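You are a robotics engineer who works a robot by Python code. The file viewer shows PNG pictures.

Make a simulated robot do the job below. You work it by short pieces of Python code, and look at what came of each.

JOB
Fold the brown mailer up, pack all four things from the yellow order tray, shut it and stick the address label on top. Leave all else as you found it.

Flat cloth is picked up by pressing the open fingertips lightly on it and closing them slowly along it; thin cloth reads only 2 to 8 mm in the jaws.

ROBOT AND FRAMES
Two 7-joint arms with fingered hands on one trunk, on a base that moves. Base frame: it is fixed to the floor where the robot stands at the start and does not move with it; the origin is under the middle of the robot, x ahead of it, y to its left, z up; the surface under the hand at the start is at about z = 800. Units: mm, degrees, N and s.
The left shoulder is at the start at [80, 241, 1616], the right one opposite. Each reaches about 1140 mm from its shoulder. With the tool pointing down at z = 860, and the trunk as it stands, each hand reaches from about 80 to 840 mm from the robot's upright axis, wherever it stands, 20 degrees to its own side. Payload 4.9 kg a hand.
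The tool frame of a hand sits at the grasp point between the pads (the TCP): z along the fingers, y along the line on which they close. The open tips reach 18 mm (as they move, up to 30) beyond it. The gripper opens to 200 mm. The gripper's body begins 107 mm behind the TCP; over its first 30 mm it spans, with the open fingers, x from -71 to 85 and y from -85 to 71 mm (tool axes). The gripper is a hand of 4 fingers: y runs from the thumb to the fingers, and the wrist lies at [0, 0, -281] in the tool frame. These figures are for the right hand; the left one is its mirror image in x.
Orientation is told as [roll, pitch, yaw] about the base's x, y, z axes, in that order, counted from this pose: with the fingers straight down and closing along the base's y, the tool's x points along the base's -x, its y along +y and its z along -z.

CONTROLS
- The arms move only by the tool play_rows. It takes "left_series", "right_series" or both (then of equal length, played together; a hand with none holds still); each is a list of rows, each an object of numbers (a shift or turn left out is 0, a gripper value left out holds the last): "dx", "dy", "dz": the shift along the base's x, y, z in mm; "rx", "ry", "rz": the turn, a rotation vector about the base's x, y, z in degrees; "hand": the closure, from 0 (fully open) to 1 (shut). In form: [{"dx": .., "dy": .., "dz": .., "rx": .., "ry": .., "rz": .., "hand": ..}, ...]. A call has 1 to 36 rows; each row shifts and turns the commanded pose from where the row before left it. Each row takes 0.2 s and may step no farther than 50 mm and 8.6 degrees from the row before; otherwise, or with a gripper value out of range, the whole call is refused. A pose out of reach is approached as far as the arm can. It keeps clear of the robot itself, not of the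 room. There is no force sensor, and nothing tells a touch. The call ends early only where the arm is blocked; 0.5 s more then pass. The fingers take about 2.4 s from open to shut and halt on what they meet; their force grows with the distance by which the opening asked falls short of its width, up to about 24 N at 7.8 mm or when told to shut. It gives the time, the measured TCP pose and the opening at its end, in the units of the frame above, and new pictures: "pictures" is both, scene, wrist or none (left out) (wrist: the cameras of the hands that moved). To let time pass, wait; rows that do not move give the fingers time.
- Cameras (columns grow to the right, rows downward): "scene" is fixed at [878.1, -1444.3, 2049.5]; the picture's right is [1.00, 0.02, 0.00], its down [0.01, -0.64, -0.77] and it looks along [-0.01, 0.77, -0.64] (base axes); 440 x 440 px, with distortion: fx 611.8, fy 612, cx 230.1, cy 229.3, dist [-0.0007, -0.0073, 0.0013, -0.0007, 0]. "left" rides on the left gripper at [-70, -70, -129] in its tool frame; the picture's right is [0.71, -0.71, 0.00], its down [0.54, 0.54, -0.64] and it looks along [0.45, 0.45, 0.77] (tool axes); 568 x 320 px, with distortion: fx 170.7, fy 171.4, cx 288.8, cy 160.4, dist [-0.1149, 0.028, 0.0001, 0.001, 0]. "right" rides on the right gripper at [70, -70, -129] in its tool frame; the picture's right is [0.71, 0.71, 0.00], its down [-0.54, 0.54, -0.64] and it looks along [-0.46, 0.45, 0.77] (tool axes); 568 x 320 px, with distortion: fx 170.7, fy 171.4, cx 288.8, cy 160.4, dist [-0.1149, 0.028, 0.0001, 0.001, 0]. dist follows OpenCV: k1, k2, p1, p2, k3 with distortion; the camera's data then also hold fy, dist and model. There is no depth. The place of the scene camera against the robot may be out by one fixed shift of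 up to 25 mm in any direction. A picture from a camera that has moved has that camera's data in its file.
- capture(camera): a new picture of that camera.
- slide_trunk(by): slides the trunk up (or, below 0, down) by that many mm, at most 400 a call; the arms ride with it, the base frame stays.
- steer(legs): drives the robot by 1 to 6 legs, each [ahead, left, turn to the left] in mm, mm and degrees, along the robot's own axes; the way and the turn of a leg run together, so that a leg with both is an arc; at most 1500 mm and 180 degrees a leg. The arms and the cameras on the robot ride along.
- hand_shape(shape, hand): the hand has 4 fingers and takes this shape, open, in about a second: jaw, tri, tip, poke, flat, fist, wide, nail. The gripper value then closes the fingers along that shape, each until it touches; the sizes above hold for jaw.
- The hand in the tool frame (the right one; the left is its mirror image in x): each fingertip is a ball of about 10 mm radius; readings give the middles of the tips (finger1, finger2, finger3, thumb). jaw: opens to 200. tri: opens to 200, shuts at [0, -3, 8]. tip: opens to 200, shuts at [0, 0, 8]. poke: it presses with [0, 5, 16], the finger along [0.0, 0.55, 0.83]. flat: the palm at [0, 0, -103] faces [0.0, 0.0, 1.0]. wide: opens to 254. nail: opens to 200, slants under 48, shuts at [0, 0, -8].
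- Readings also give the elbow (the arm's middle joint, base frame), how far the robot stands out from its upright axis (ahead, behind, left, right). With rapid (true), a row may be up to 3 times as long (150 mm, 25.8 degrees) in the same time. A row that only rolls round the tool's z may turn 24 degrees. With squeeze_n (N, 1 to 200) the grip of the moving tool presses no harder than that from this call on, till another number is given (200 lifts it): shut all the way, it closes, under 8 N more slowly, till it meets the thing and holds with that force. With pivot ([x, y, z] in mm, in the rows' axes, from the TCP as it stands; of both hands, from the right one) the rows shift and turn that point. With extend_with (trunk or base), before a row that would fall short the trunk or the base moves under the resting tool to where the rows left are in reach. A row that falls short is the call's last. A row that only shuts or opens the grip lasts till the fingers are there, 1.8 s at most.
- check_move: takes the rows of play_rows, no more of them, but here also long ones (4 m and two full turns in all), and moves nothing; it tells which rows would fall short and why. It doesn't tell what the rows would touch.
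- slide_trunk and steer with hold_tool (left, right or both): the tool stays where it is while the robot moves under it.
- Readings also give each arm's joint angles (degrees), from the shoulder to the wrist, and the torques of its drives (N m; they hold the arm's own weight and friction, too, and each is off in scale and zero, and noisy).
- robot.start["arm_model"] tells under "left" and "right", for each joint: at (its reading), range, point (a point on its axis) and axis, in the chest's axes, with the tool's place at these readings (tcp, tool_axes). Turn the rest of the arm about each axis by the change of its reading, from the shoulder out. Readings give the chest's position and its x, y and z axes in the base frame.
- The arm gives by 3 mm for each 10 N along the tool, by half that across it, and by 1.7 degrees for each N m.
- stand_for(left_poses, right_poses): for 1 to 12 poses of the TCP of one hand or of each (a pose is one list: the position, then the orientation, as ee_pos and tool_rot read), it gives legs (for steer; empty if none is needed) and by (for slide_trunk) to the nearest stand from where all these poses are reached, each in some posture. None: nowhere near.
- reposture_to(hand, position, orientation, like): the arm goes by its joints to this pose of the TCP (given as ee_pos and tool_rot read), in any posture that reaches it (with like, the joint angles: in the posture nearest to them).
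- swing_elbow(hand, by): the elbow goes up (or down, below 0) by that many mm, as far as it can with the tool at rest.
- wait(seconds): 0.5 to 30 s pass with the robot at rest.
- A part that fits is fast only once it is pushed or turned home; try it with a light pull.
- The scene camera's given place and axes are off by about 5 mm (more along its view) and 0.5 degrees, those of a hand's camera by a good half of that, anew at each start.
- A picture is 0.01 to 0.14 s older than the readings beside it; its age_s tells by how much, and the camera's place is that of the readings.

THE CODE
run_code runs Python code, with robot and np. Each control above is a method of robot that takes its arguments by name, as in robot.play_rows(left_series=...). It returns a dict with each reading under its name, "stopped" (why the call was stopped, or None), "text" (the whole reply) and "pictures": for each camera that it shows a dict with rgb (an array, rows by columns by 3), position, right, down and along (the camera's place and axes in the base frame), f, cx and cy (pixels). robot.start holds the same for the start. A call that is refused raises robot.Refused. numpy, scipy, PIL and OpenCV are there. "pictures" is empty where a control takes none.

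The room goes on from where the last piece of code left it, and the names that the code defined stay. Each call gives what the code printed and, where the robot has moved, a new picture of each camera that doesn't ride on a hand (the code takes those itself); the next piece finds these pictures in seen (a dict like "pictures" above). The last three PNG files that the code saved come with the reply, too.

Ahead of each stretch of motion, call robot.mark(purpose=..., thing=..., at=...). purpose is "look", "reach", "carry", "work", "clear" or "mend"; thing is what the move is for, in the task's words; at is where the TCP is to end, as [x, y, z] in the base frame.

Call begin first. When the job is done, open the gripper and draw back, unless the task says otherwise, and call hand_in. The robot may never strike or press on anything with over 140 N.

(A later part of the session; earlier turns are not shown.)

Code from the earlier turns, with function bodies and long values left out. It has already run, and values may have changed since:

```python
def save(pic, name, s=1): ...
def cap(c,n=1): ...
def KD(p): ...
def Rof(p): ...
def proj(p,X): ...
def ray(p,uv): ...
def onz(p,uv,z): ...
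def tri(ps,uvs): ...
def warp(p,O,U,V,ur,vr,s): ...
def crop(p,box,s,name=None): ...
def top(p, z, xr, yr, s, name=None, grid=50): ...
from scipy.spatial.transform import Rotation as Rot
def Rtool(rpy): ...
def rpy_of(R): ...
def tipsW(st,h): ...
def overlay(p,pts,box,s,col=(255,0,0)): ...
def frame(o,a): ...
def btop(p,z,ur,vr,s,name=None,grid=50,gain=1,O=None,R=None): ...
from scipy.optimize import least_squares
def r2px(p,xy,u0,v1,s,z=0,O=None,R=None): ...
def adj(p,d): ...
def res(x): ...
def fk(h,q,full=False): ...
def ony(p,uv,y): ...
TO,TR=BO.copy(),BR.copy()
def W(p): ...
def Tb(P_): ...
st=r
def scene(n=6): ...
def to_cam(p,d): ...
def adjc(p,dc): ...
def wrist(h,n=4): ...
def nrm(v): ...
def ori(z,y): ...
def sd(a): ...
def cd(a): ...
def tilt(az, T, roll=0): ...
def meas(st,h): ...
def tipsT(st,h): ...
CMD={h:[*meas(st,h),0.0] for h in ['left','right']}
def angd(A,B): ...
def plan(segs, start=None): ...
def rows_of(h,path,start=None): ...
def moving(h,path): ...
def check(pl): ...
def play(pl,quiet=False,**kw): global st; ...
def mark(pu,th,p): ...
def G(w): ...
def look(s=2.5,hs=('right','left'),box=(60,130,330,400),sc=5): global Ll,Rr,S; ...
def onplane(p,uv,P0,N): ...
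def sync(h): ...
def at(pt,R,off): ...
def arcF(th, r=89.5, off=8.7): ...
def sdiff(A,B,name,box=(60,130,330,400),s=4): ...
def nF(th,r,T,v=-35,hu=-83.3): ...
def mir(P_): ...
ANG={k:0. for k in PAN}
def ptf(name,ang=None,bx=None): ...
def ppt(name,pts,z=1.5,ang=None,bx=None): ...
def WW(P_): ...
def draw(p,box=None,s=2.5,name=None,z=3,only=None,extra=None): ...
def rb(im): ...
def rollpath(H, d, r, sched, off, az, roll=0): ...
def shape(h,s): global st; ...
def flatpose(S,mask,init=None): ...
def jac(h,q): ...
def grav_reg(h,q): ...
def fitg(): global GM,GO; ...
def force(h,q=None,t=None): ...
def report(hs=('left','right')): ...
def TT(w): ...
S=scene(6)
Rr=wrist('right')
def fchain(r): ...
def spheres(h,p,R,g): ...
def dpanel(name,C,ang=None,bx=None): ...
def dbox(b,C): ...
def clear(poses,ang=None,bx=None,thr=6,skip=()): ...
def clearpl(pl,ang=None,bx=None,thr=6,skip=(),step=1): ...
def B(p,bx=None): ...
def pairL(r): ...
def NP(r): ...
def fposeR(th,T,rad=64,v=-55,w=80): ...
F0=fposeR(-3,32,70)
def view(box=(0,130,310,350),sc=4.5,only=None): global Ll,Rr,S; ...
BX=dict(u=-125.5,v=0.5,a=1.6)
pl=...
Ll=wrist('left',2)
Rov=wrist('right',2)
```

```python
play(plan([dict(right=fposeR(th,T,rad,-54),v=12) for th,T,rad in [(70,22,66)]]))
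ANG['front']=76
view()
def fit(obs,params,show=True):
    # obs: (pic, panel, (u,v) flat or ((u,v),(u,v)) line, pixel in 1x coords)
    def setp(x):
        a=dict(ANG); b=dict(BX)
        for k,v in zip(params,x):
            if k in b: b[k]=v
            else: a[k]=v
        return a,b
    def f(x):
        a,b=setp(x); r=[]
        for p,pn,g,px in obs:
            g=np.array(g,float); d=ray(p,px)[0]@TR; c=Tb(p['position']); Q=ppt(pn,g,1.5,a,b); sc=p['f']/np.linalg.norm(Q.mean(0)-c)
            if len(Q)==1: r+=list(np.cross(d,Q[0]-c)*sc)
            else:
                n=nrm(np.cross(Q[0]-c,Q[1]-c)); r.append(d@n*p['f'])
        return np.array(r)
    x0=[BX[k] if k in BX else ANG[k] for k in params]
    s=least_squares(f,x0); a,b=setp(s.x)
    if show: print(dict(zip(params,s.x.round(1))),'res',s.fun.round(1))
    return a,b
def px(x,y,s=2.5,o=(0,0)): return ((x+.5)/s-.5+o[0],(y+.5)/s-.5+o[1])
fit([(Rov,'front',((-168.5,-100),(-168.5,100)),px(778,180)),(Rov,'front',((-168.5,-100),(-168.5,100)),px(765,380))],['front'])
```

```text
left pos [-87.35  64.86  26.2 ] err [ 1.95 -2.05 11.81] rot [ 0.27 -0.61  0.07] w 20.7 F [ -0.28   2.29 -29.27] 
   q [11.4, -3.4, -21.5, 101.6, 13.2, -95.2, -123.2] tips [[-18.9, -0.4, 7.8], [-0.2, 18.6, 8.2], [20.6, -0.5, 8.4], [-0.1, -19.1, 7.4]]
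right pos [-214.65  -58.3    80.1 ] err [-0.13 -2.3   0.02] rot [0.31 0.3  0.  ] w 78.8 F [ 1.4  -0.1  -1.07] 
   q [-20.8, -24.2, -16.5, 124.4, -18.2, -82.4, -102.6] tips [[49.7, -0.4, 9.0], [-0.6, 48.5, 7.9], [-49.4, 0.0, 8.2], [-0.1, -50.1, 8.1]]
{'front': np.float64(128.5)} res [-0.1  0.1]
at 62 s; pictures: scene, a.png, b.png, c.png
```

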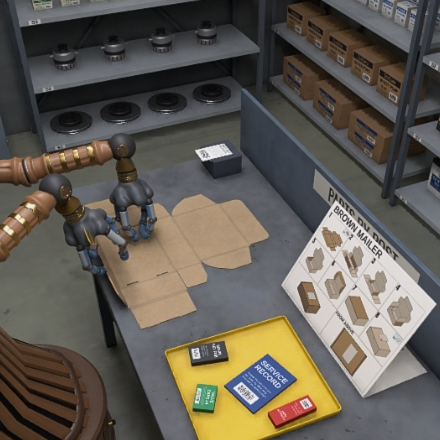

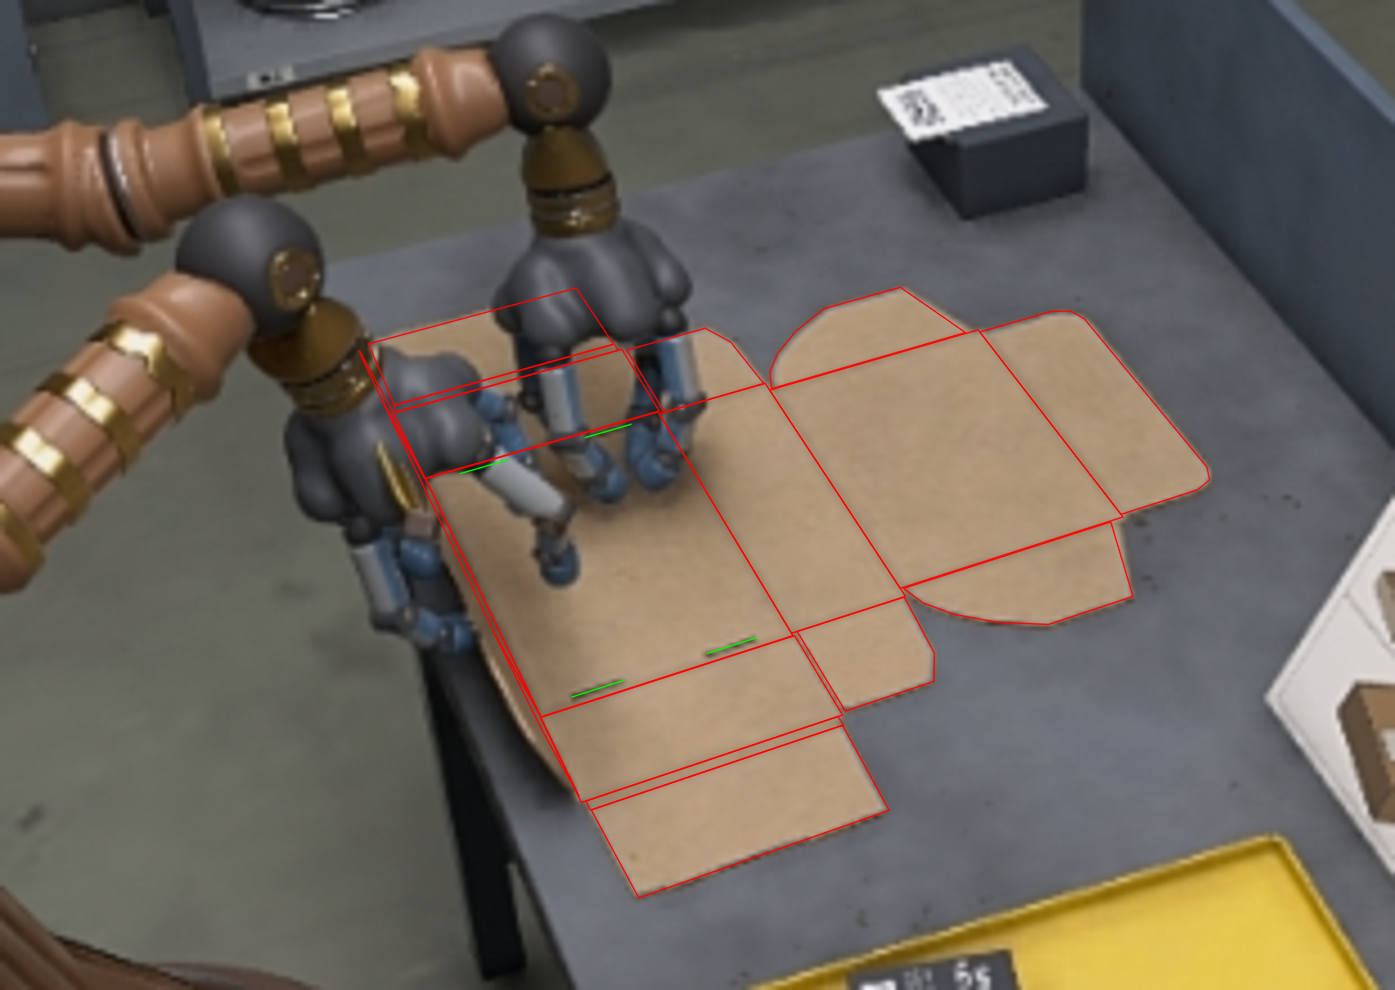

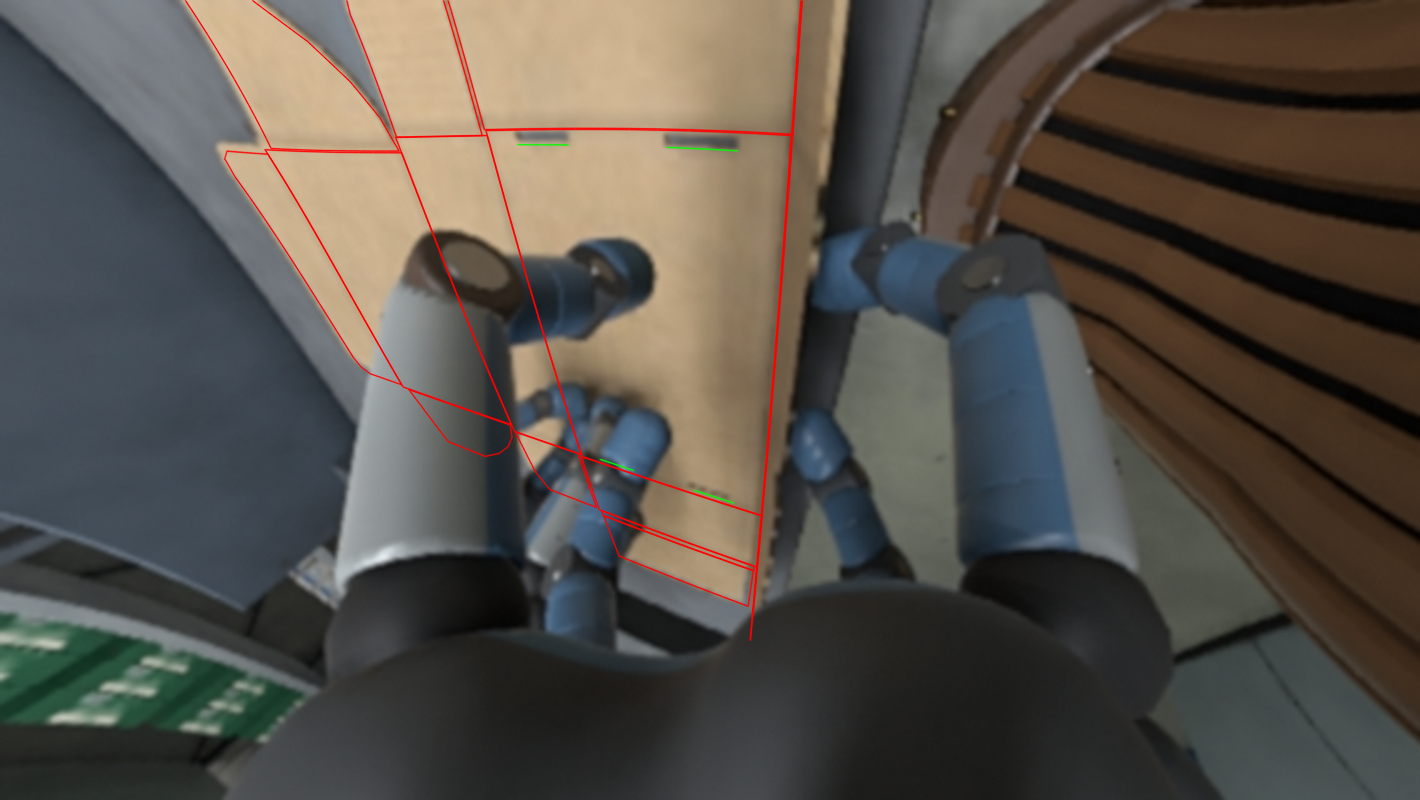

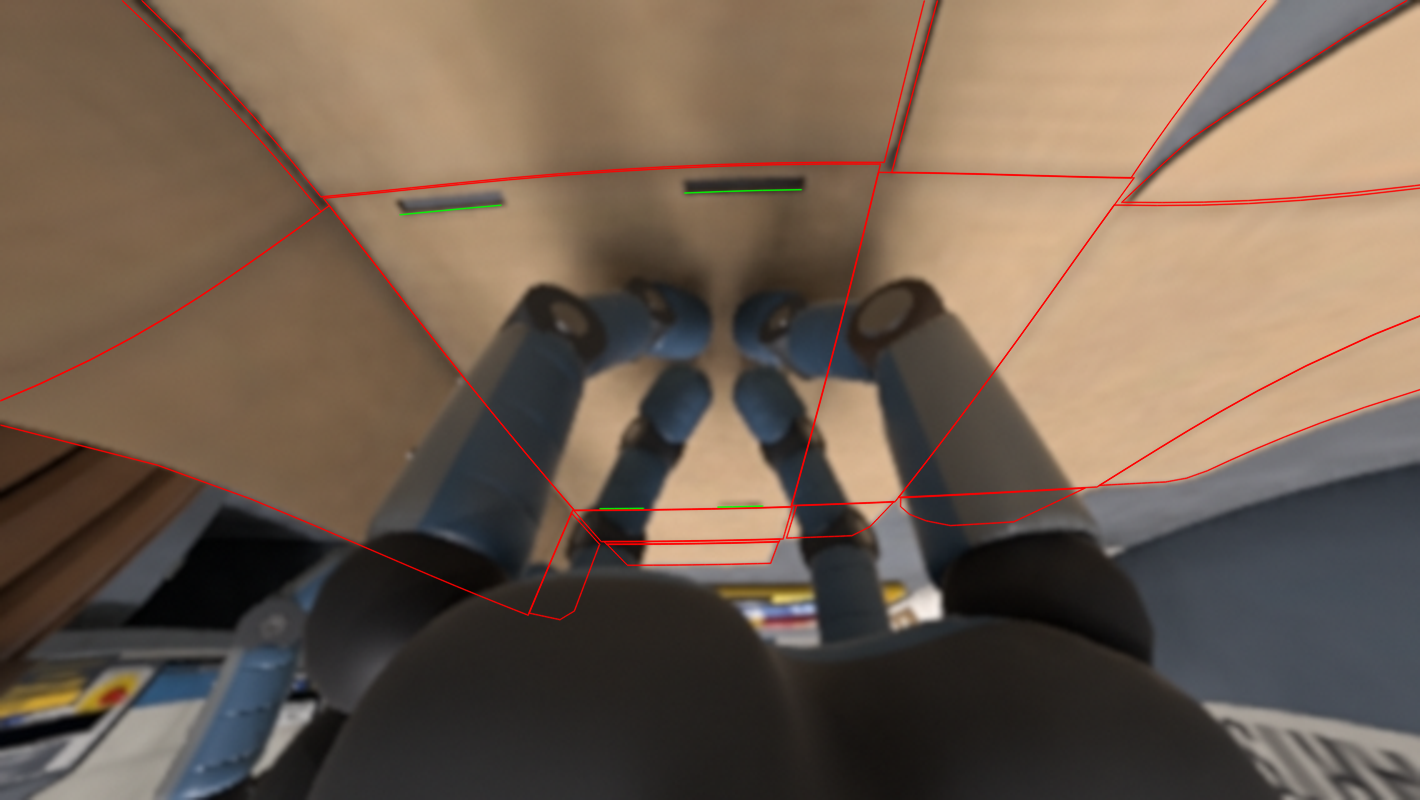

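```python
play(plan([dict(right=fposeR(th,T,rad,-54),v=12) for th,T,rad in [(57,24,67),(44,26,68)]]))
ANG['front']=52
view()
```

```text
left pos [-87.48  64.81  26.4 ] err [ 1.82 -2.1  12.01] rot [ 0.34 -0.54  0.07] w 20.3 F [ -0.71   2.29 -29.25] 
   q [11.4, -3.4, -21.5, 101.6, 13.2, -95.2, -123.1] tips [[-18.9, -0.4, 7.8], [-0.2, 18.6, 8.2], [20.6, -0.5, 8.4], [-0.1, -19.1, 7.4]]
right pos [-238.81  -58.57   63.8 ] err [ 0.62 -1.86  1.01] rot [0.28 0.42 0.06] w 78.8 F [-0.12  0.26  0.5 ] 
   q [-22.5, -29.0, -17.6, 123.8, -23.3, -74.8, -98.5] tips [[49.7, -0.4, 9.0], [-0.6, 48.5, 7.9], [-49.4, 0.0, 8.2], [-0.1, -50.1, 8.1]]
at 63 s; pictures: scene, a.png, b.png, c.png
```

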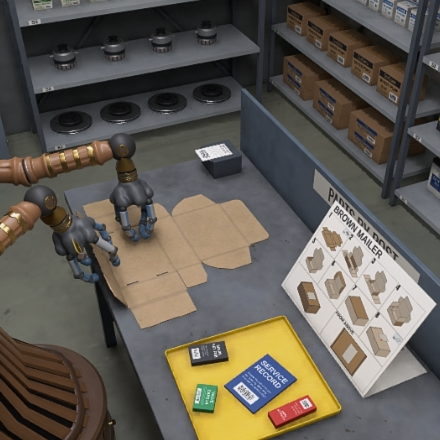

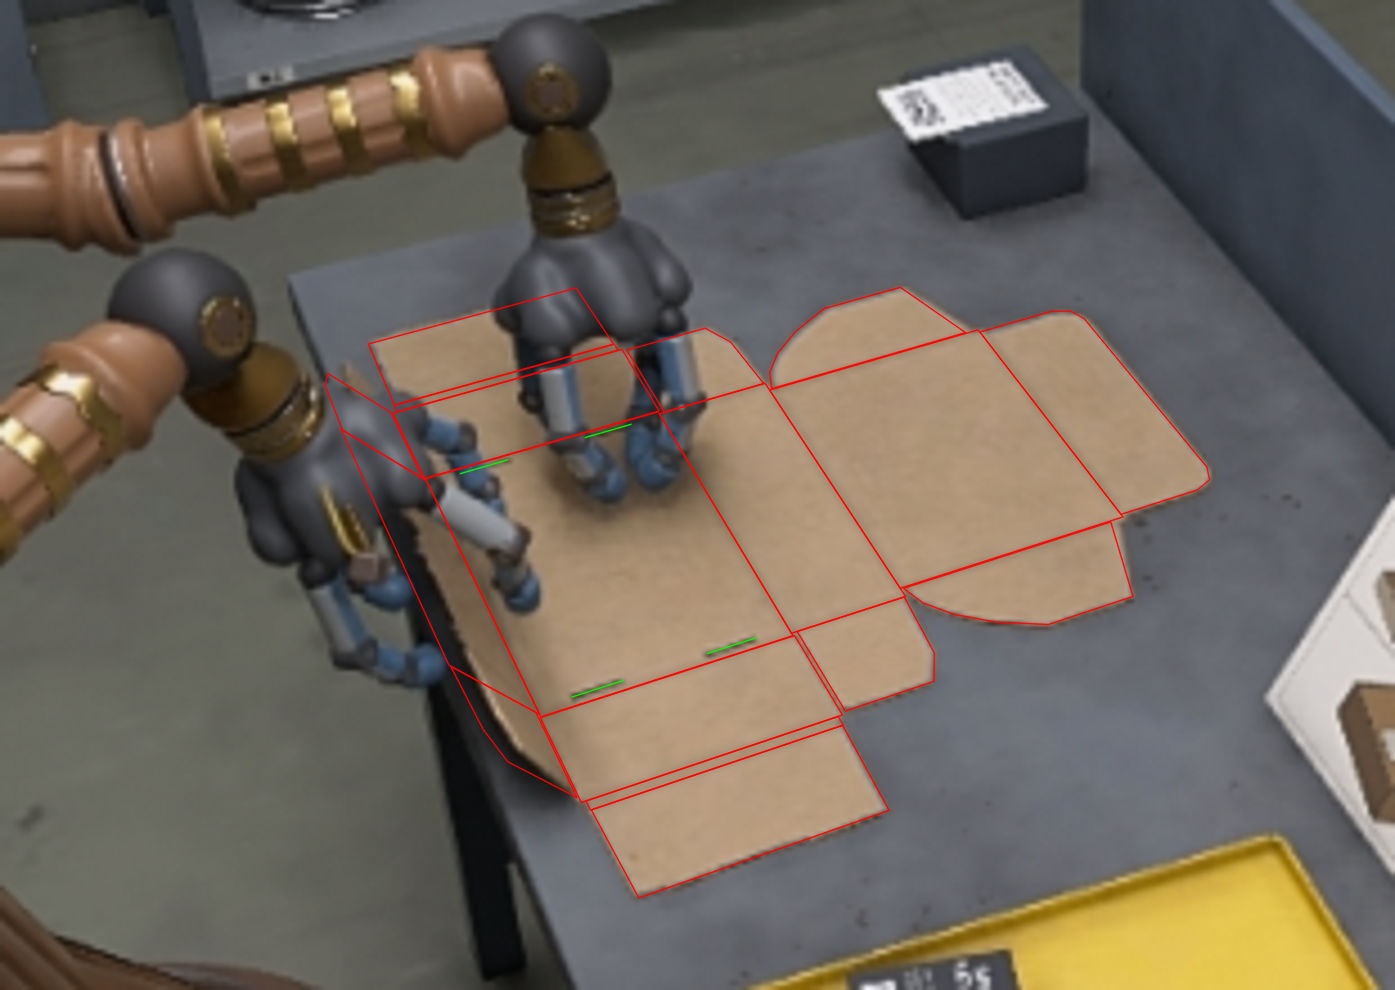

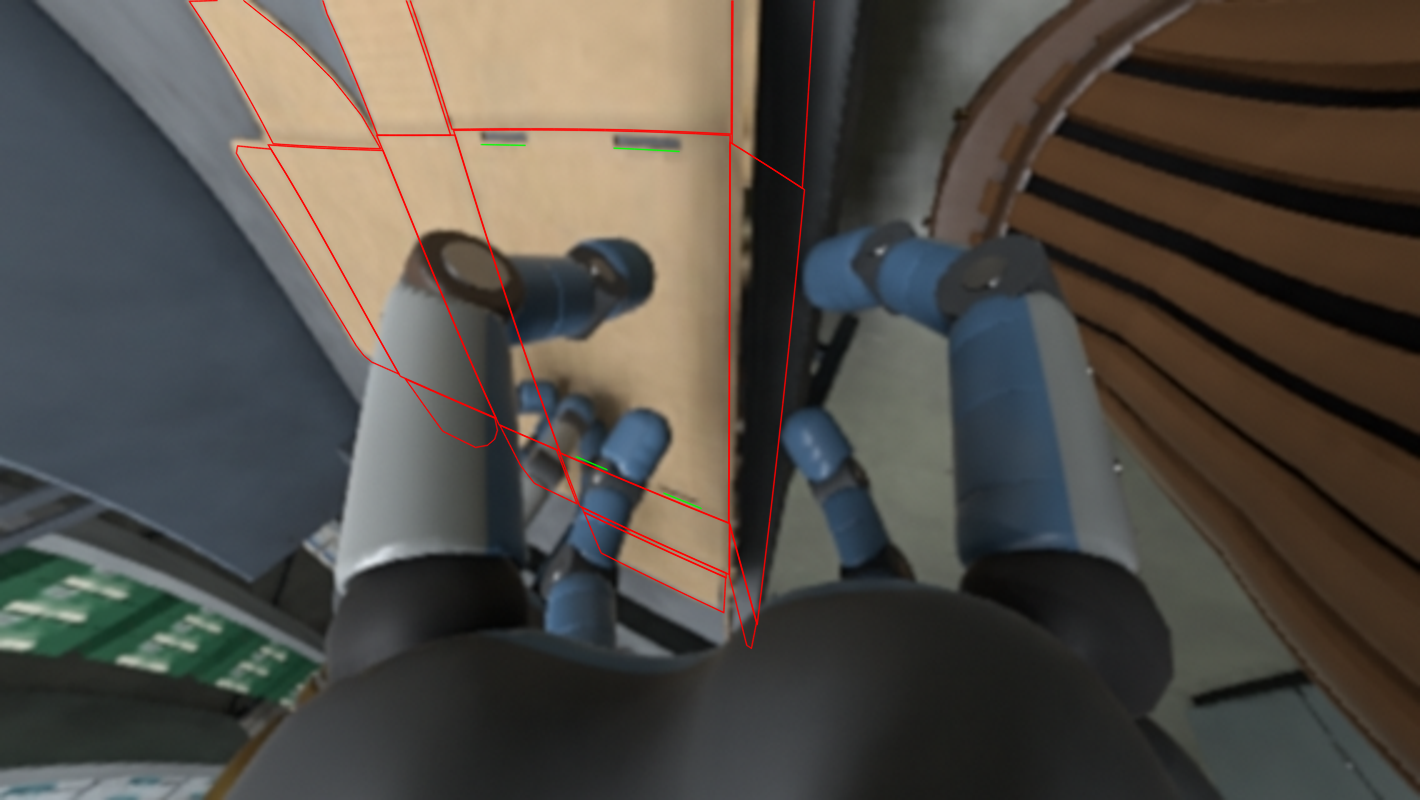

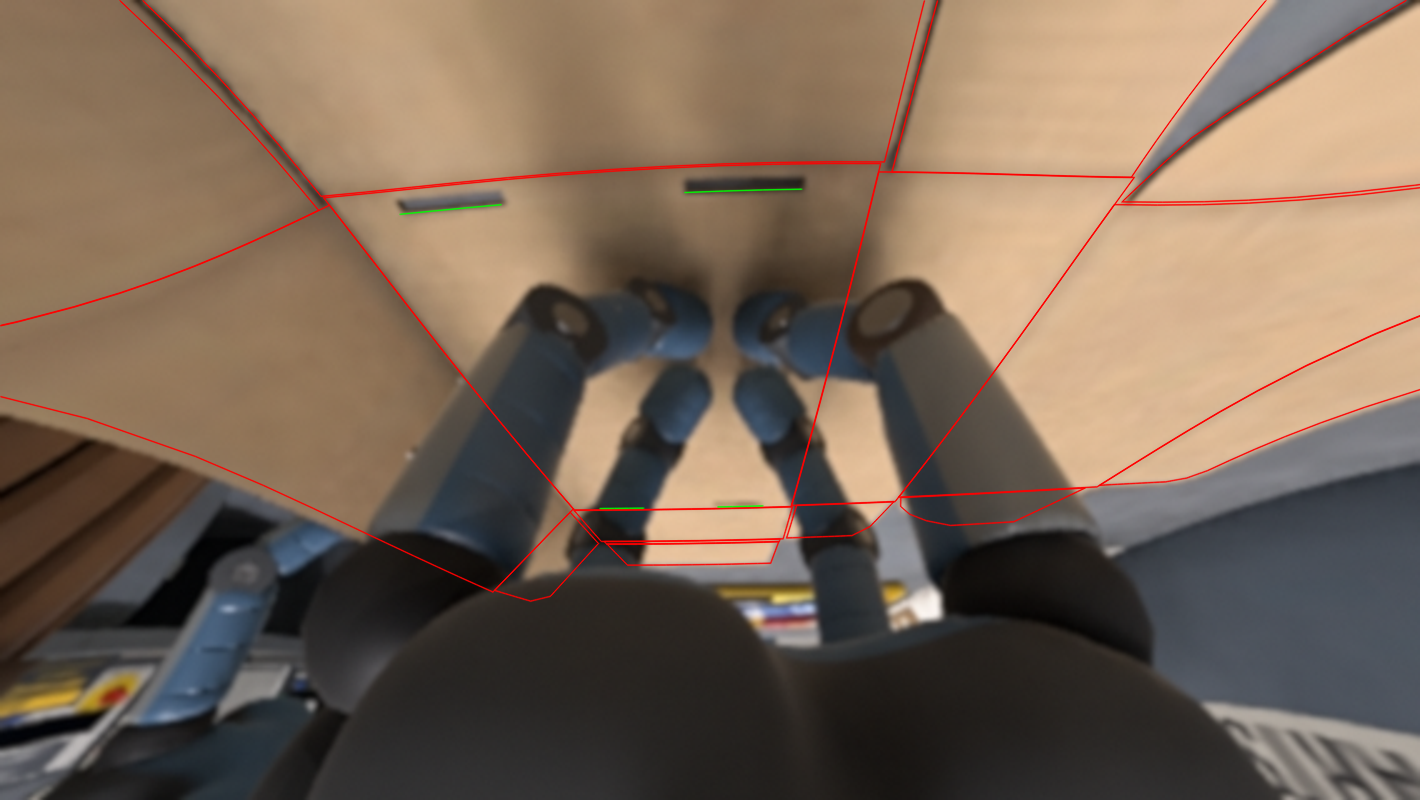

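```python
a,b=fit([(Rr,'front',((-168.5,-100),(-168.5,100)),px(745,200)),(Rr,'front',((-168.5,-100),(-168.5,100)),px(738,400)),(S,'eFR',(-152,-210),px(517,750,4.5,(0,130)))],['front'])
Lnow=(meas(st,'left')[0],CMD['left'][1],CMD['left'][2])
sch=[(62,26,66,-56,80),(76,26,66,-59,80),(90,26,66,-62,80),(104,26,66,-65,74),(118,26,66,-68,64),(132,26,66,-70,54),(145,26,66,-72,46),(156,26,66,-72,40),(165,26,66,-72,40)]
for th,T,rad,v,w in sch: print(th,clear({'left':Lnow,'right':fposeR(th,T,rad,v,w)},dict(ANG,front=th),thr=10,skip=('table',)))
```

```text
{'front': np.float64(62.5)} res [-0.3  0.6  0.2 -0.8 -0.7]
62 ['l:f1tip-base 2', 'r:f1tip-front 0']
76 ['l:f1tip-base 2', 'r:f1tip-front 0']
90 ['l:f1tip-base 2', 'r:f2tip-front 0']
104 ['l:f1tip-base 2', 'r:f2tip-front 0']
118 ['l:f1tip-base 2', 'r:f1tip-front 0']
132 ['l:f1tip-base 2', 'r:f1tip-front 0']
145 ['l:f1tip-base 2', 'l:f10-front 5', 'l:f10-eFL 6', 'r:f1tip-front 0']
156 ['l:f1tip-base 2', 'l:f11-front 6', 'r:f1tip-front 0']
165 ['l:f1tip-base 2', 'l:f11-front 9', 'r:f2tip-front 0']
at 63 s; pictures: none, as the robot has not moved
```

```python
mark('work','brown mailer',fposeR(165,26,66,-72,40)[0])
play(plan([dict(right=fposeR(*s),v=20) for s in sch]))
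Rov=wrist('right',2); ANG['front']=165; draw(Rov,name='d.png',z=1.5)
play(plan([dict(right=fposeR(*s),v=22) for s in [(150,26,66,-72,50),(132,26,66,-70,64),(114,26,66,-66,80),(97,24,66,-62,80),(84,22,66,-58,80)]]))
ANG['front']=90
view(only=['base','front','eFR','eFL'])
draw(Rov,name='c.png',z=1.5,only=['base'])
```

```text
left pos [-86.75  65.69  27.  ] err [ 2.55 -1.22 12.61] rot [ 0.27 -1.17 -0.05] w 20.9 F [ -7.43   3.78 -29.31] 
   q [11.4, -3.4, -21.5, 101.6, 13.1, -94.7, -123.3] tips [[-20.1, -1.8, 8.4], [-0.2, 18.6, 8.2], [20.6, -0.5, 8.4], [0.4, -21.1, 8.4]]
right pos [-138.52  -72.46   54.5 ] err [-4.73 -0.7   7.84] rot [0.5  0.98 0.35] w 57.1 F [ 19.51   1.44 -20.  ] 
   q [-20.1, -18.5, -10.9, 116.6, -14.7, -76.1, -106.6] tips [[25.1, -0.9, 0.7], [-1.9, 25.0, -0.7], [-23.9, 0.6, 1.4], [0.0, -28.5, 3.8]]
left pos [-83.32  67.21  25.9 ] err [ 5.98  0.3  11.51] rot [ 0.41 -0.89  0.03] w 20.5 F [ -7.     0.49 -29.64] 
   q [11.4, -3.4, -21.5, 101.8, 13.0, -94.9, -123.3] tips [[-20.0, -0.2, 8.7], [-0.2, 18.6, 8.2], [20.6, -0.5, 8.4], [-0.1, -19.1, 8.4]]
right pos [-197.95  -60.93   86.5 ] err [ 1.45 -1.34 -0.05] rot [0.12 0.08 0.02] w 78.6 F [ 0.83  0.05 -1.63] 
   q [-20.3, -22.6, -15.7, 124.6, -17.3, -83.8, -104.1] tips [[47.1, 0.6, 7.9], [0.2, 52.2, 7.9], [-46.8, 0.3, 7.8], [-0.1, -47.8, 8.7]]
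at 68 s; pictures: scene, a.png, b.png, c.png
```

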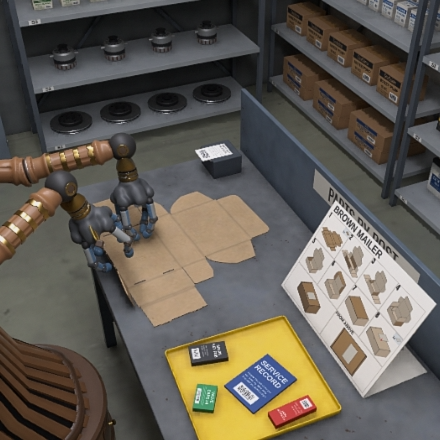

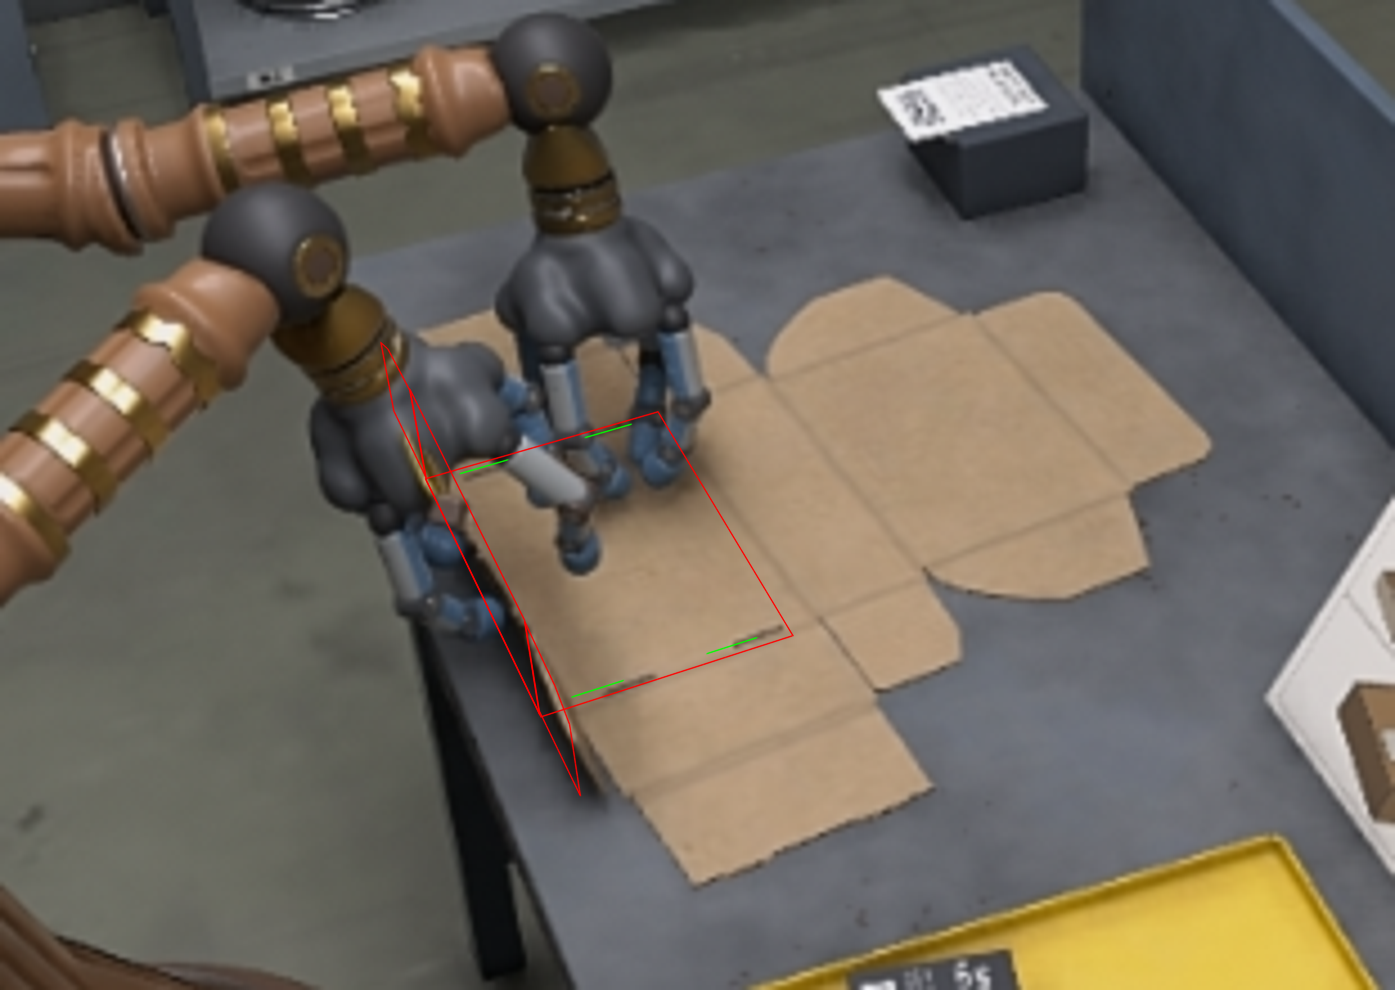

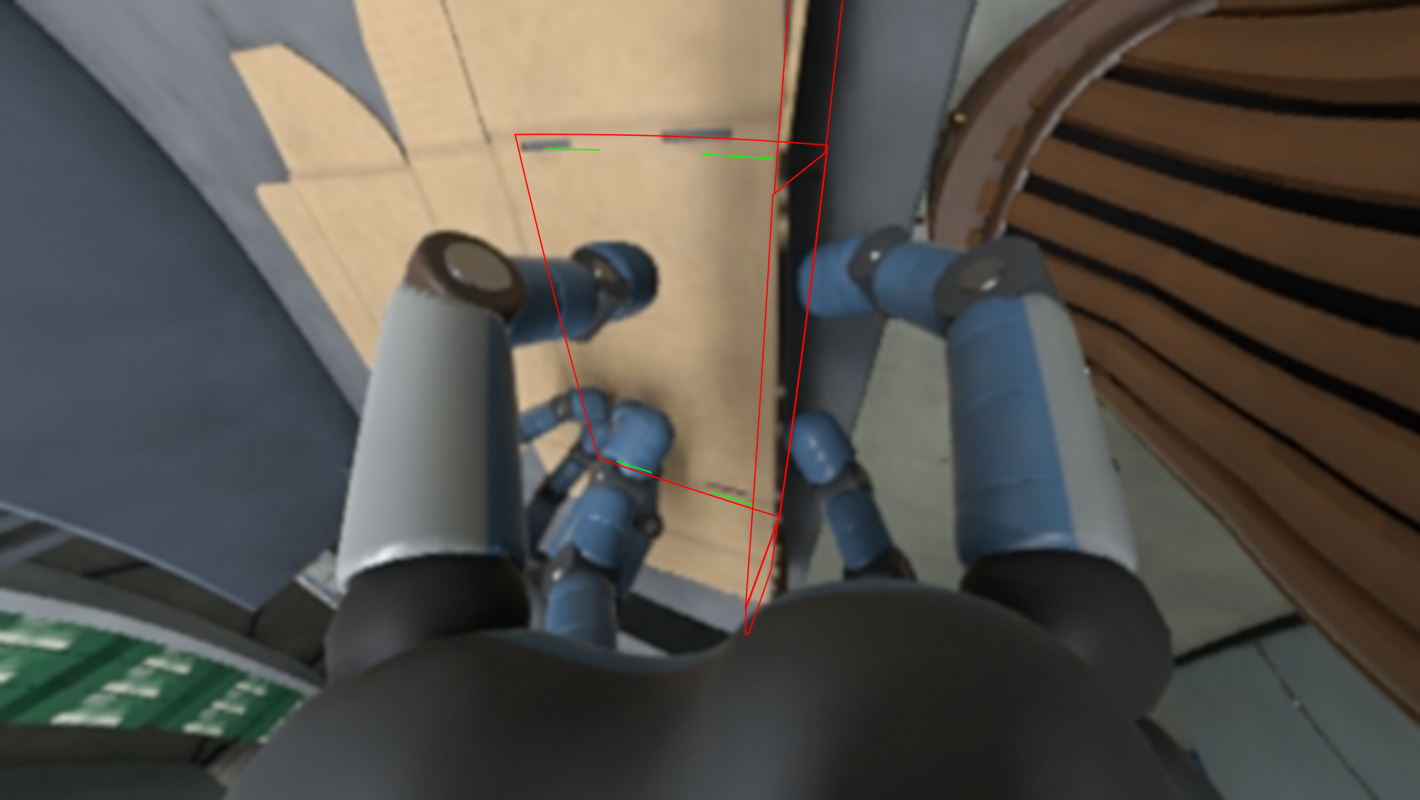

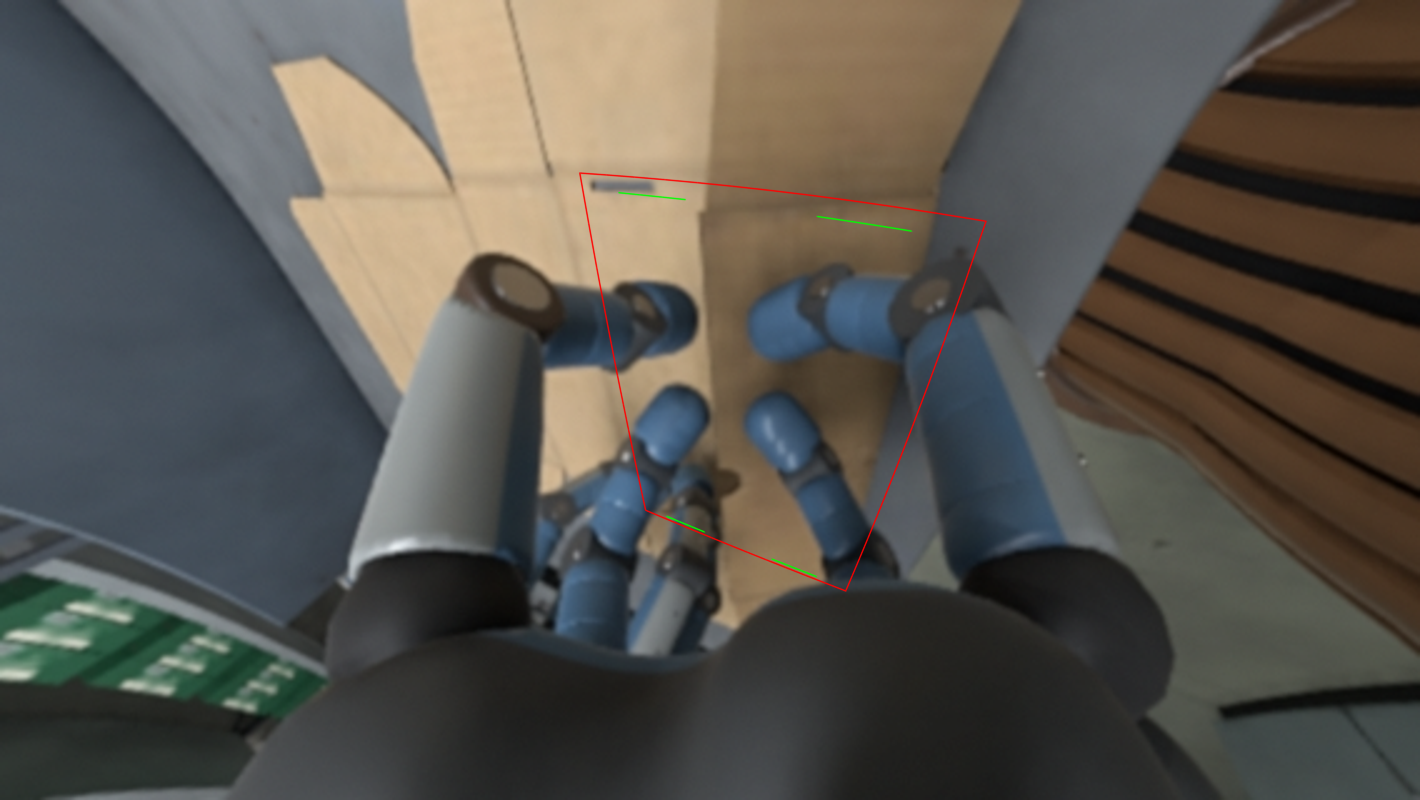

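```python
def sp(x,y,s=4.5,o=(0,130)): return px(x,y,s,o)
a,BX=fit([(S,'iR',(-81,-301),sp(695,884)),(S,'iR',(81,-301),sp(933,786)),(S,'dR',(305,-194),sp(1148,565)),(S,'dL',(305,194),sp(890,277)),(S,'base',(46,-124.5),sp(758,636)),(S,'base',(-46,-124.5),sp(630,686)),(Rr,'base',(46,-124.5),px(546,146)),(Rr,'base',(-46,-124.5),px(696,134))],['u','v','a'])
a,b=fit([(Rov,'front',((-168.5,-100),(-168.5,100)),px(703,240)),(Rov,'front',((-168.5,-100),(-168.5,100)),px(712,380)),(Rov,'front',(-168.5,-128),px(701,213)),(Rov,'front',(-158,0),px(738,483))],['front'])
ANG,b=fit([(Rr,'front',((-168.5,-100),(-168.5,100)),px(783,230)),(Rr,'front',((-168.5,-100),(-168.5,100)),px(783,390))],['front'])
draw(S,(0,130,310,350),4.5,'a.png'); draw(Rov,name='c.png',z=1.5,only=['base']); draw(Ll,name='b.png',z=1.5)
```

```text
{'u': np.float64(-114.3), 'v': np.float64(-2.3), 'a': np.float64(5.7)} res [-0.8  0.4  0.2 -0.6  0.1 -0.1 -0.7 -0.1 -0.5  0.6  0.3  0.7 -0.5 -0.1 -0.2 -0.2  0.  -0.   0.1 -0.5  0.   0.6  0.1  0.3]
{'front': np.float64(142.6)} res [-3.7 -1.4  1.9 -3.6 -0.3  0.9  0.9  1.6]
{'front': np.float64(74.1)} res [ 0.4 -0.5]
at 68 s; pictures: a.png, c.png, b.png
```

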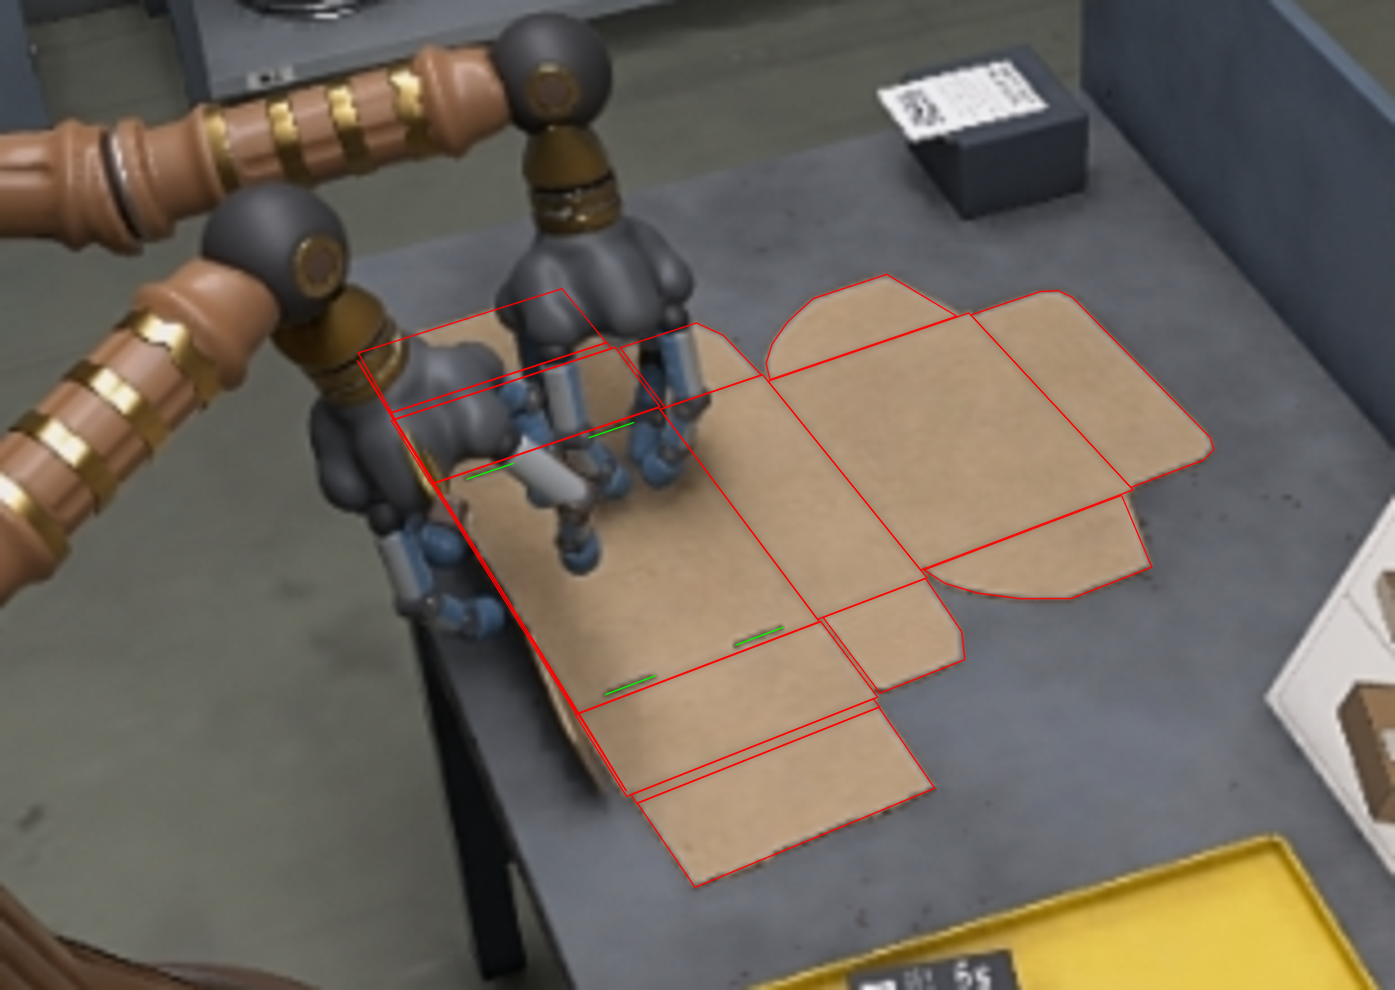

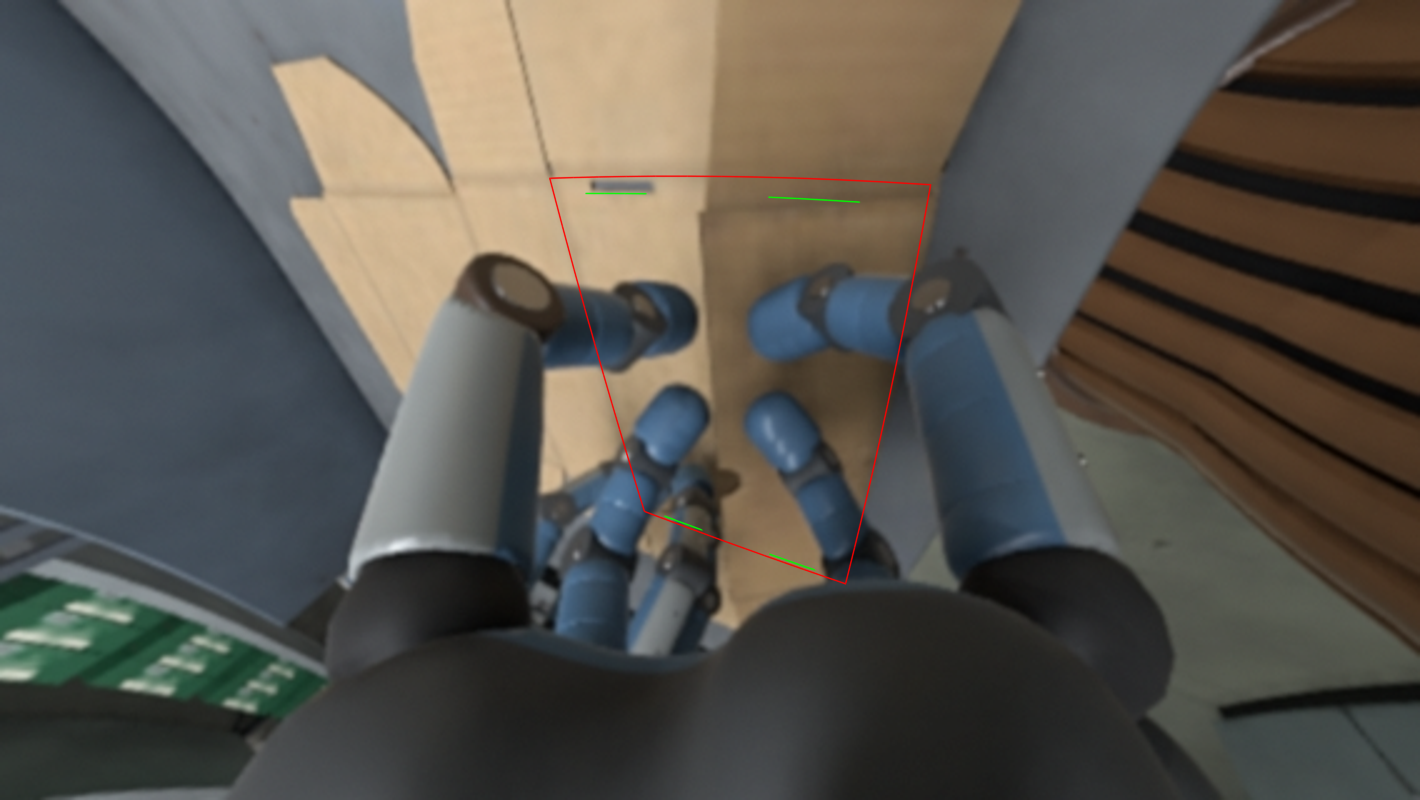

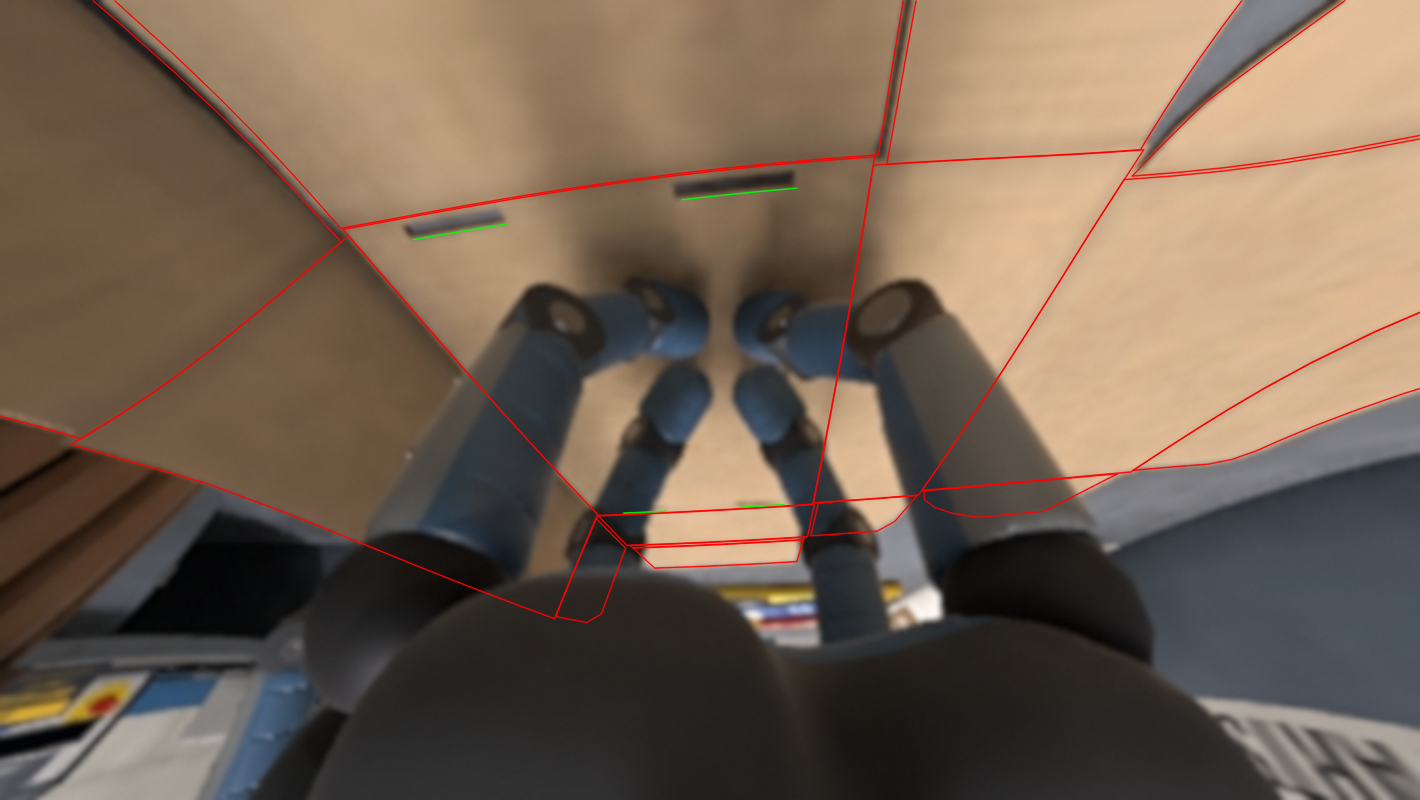

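```python
def FO(name,h,w):
    r=10+w/2; m=1 if h=='right' else -1
    return np.array({'f1':(m*r,0,8),'f2':(0,r,8),'f3':(-m*r,0,8),'th':(0,-r,8)}[name],float)
def RZ(a): return Rot.from_euler('z',a,degrees=True).as_matrix()
def RY(a): return Rot.from_euler('y',a,degrees=True).as_matrix()
def RX(a): return Rot.from_euler('x',a,degrees=True).as_matrix()
def earpose(h,ear,th,eps,s,hh,R,fing,w,gap=0):
    wall='front' if ear[1]=='F' else 'back'; sg=1 if ear[2]=='L' else -1
    A_=dict(ANG); A_[wall]=th; A_[ear]=eps
    uu=-86.5-hh if wall=='front' else 86+hh
    c=ppt(ear,[(uu,sg*(128+s))],1.5-12-gap,A_)[0]
    return (at(c,R,FO(fing,h,w)),R,G(w)),A_
ANG['front']=71
RE=RZ(BX['a'])@RY(-14)@tilt(50,28,-85)
print(RE[:,2],RE[:,1])
sch=[(71,0,60,56,8),(78,8,62,56,0),(84,28,62,56,0),(82,50,62,56,0),(77,72,62,56,0),(71,94,62,56,0),(64,116,62,56,0),(58,135,62,56,0),(54,140,62,56,0)]
Lnow=(meas(st,'left')[0],CMD['left'][1],CMD['left'][2])
EP=[earpose('right','eFR',th,e,s,hh,RE,'f1',150,g) for th,e,s,hh,g in sch]
for q,A_ in EP: print(A_['eFR'],q[0],clear({'left':Lnow,'right':q},A_,thr=8,skip=('table','base')))
pl=plan([dict(right=(CMD['right'][0]+[-14,-22,24],None,G(100)),v=20),dict(right=(EP[0][0][0]+[-8,0,16],RE,G(150)),v=25),dict(right=EP[0][0],v=15)])
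clearpl(pl,skip=('table','base')); check(pl)
CMD_=dict(CMD); CMD['right']=list(EP[0][0]); 
pl2=plan([dict(right=q,v=16) for q,_ in EP[1:]]); CMD=CMD_
check({h:pl[h]+pl2[h] for h in pl})
```

```text
[ 0.47  0.41 -0.78] [-0.77  0.63 -0.13]
0 [-185.41 -148.36  105.78] []
8 [-162.9  -149.21  113.44] ['r:f1tip-eFR 0']
28 [-135.92 -143.82  116.97] ['r:f2tip-front 6', 'r:f1tip-eFR 0']
50 [-118.08 -130.67  120.33] ['r:f1tip-eFR 0']
72 [-110.31 -111.33  126.34] ['r:f1tip-eFR 0']
94 [-112.78  -88.54  132.7 ] ['r:f1tip-eFR 0']
116 [-125.88  -65.68  136.41] ['r:f1tip-eFR 0']
135 [-143.24  -48.35  134.56] ['r:f1tip-eFR 0', 'LR body-f3tip 16']
140 [-151.57  -44.73  133.47] ['r:f1tip-eFR 0', 'LR body-f3tip 16']
0 ['r:f2tip-front 4']
right 8 rows: every row is in reach
right fingertips at the last pose, as now bent (base frame): [[589.0, -249.0, 871.0], [547.0, -199.0, 893.0], [602.0, -174.0, 929.0], [643.0, -224.0, 906.0]]
right 23 rows: every row is in reach
right fingertips at the last pose, as now bent (base frame): [[578.0, -141.0, 899.0], [535.0, -90.0, 921.0], [590.0, -65.0, 957.0], [631.0, -115.0, 934.0]]
at 68 s; pictures: scene
```

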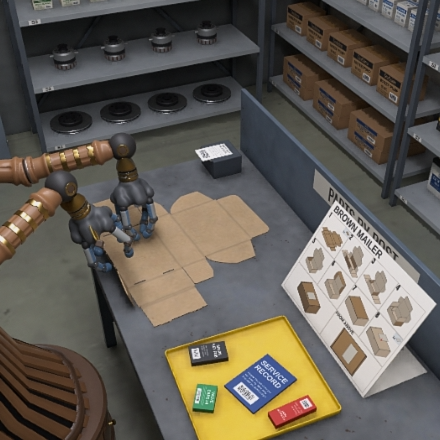

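```python
mark('reach','brown mailer',EP[0][0][0])
pl=plan([dict(right=(CMD['right'][0]+[-16,-22,26],None,G(100)),left=(CMD['left'][0]+[3,0,2.5],None),v=20),dict(right=(EP[0][0][0]+[-8,0,16],RE,G(150)),v=25),dict(right=EP[0][0],v=15)])
play(pl,quiet=True)
mark('work','brown mailer',EP[-2][0][0])
play(plan([dict(right=q,v=16) for q,_ in EP[1:-1]]))
ANG=dict(EP[-2][1])
view(box=(40,160,220,330),sc=7,only=['base','front','eFR'])
```

```text
left pos [-83.18  67.04  25.9 ] err [3.12 0.13 9.01] rot [ 0.41 -0.33  0.15] w 20.5 F [ -1.67  -0.64 -27.16] 
   q [11.4, -2.9, -21.5, 101.3, 13.3, -95.3, -123.0] tips [[-20.0, -0.2, 8.7], [-0.2, 18.6, 8.2], [20.6, -0.5, 8.4], [-0.2, -19.2, 7.7]]
right pos [-141.43  -50.28  134.6 ] err [ 1.81 -1.93  0.04] rot [0.14 0.31 0.24] w 148.8 F [-0.33  1.04 -0.01] 
   q [-26.3, -25.0, 3.2, 128.0, 13.6, -66.8, -121.4] tips [[84.0, -0.1, 8.3], [0.2, 84.6, 7.7], [-84.0, 0.1, 7.7], [-0.2, -84.5, 8.4]]
at 73 s; pictures: scene, a.png, b.png, c.png
```

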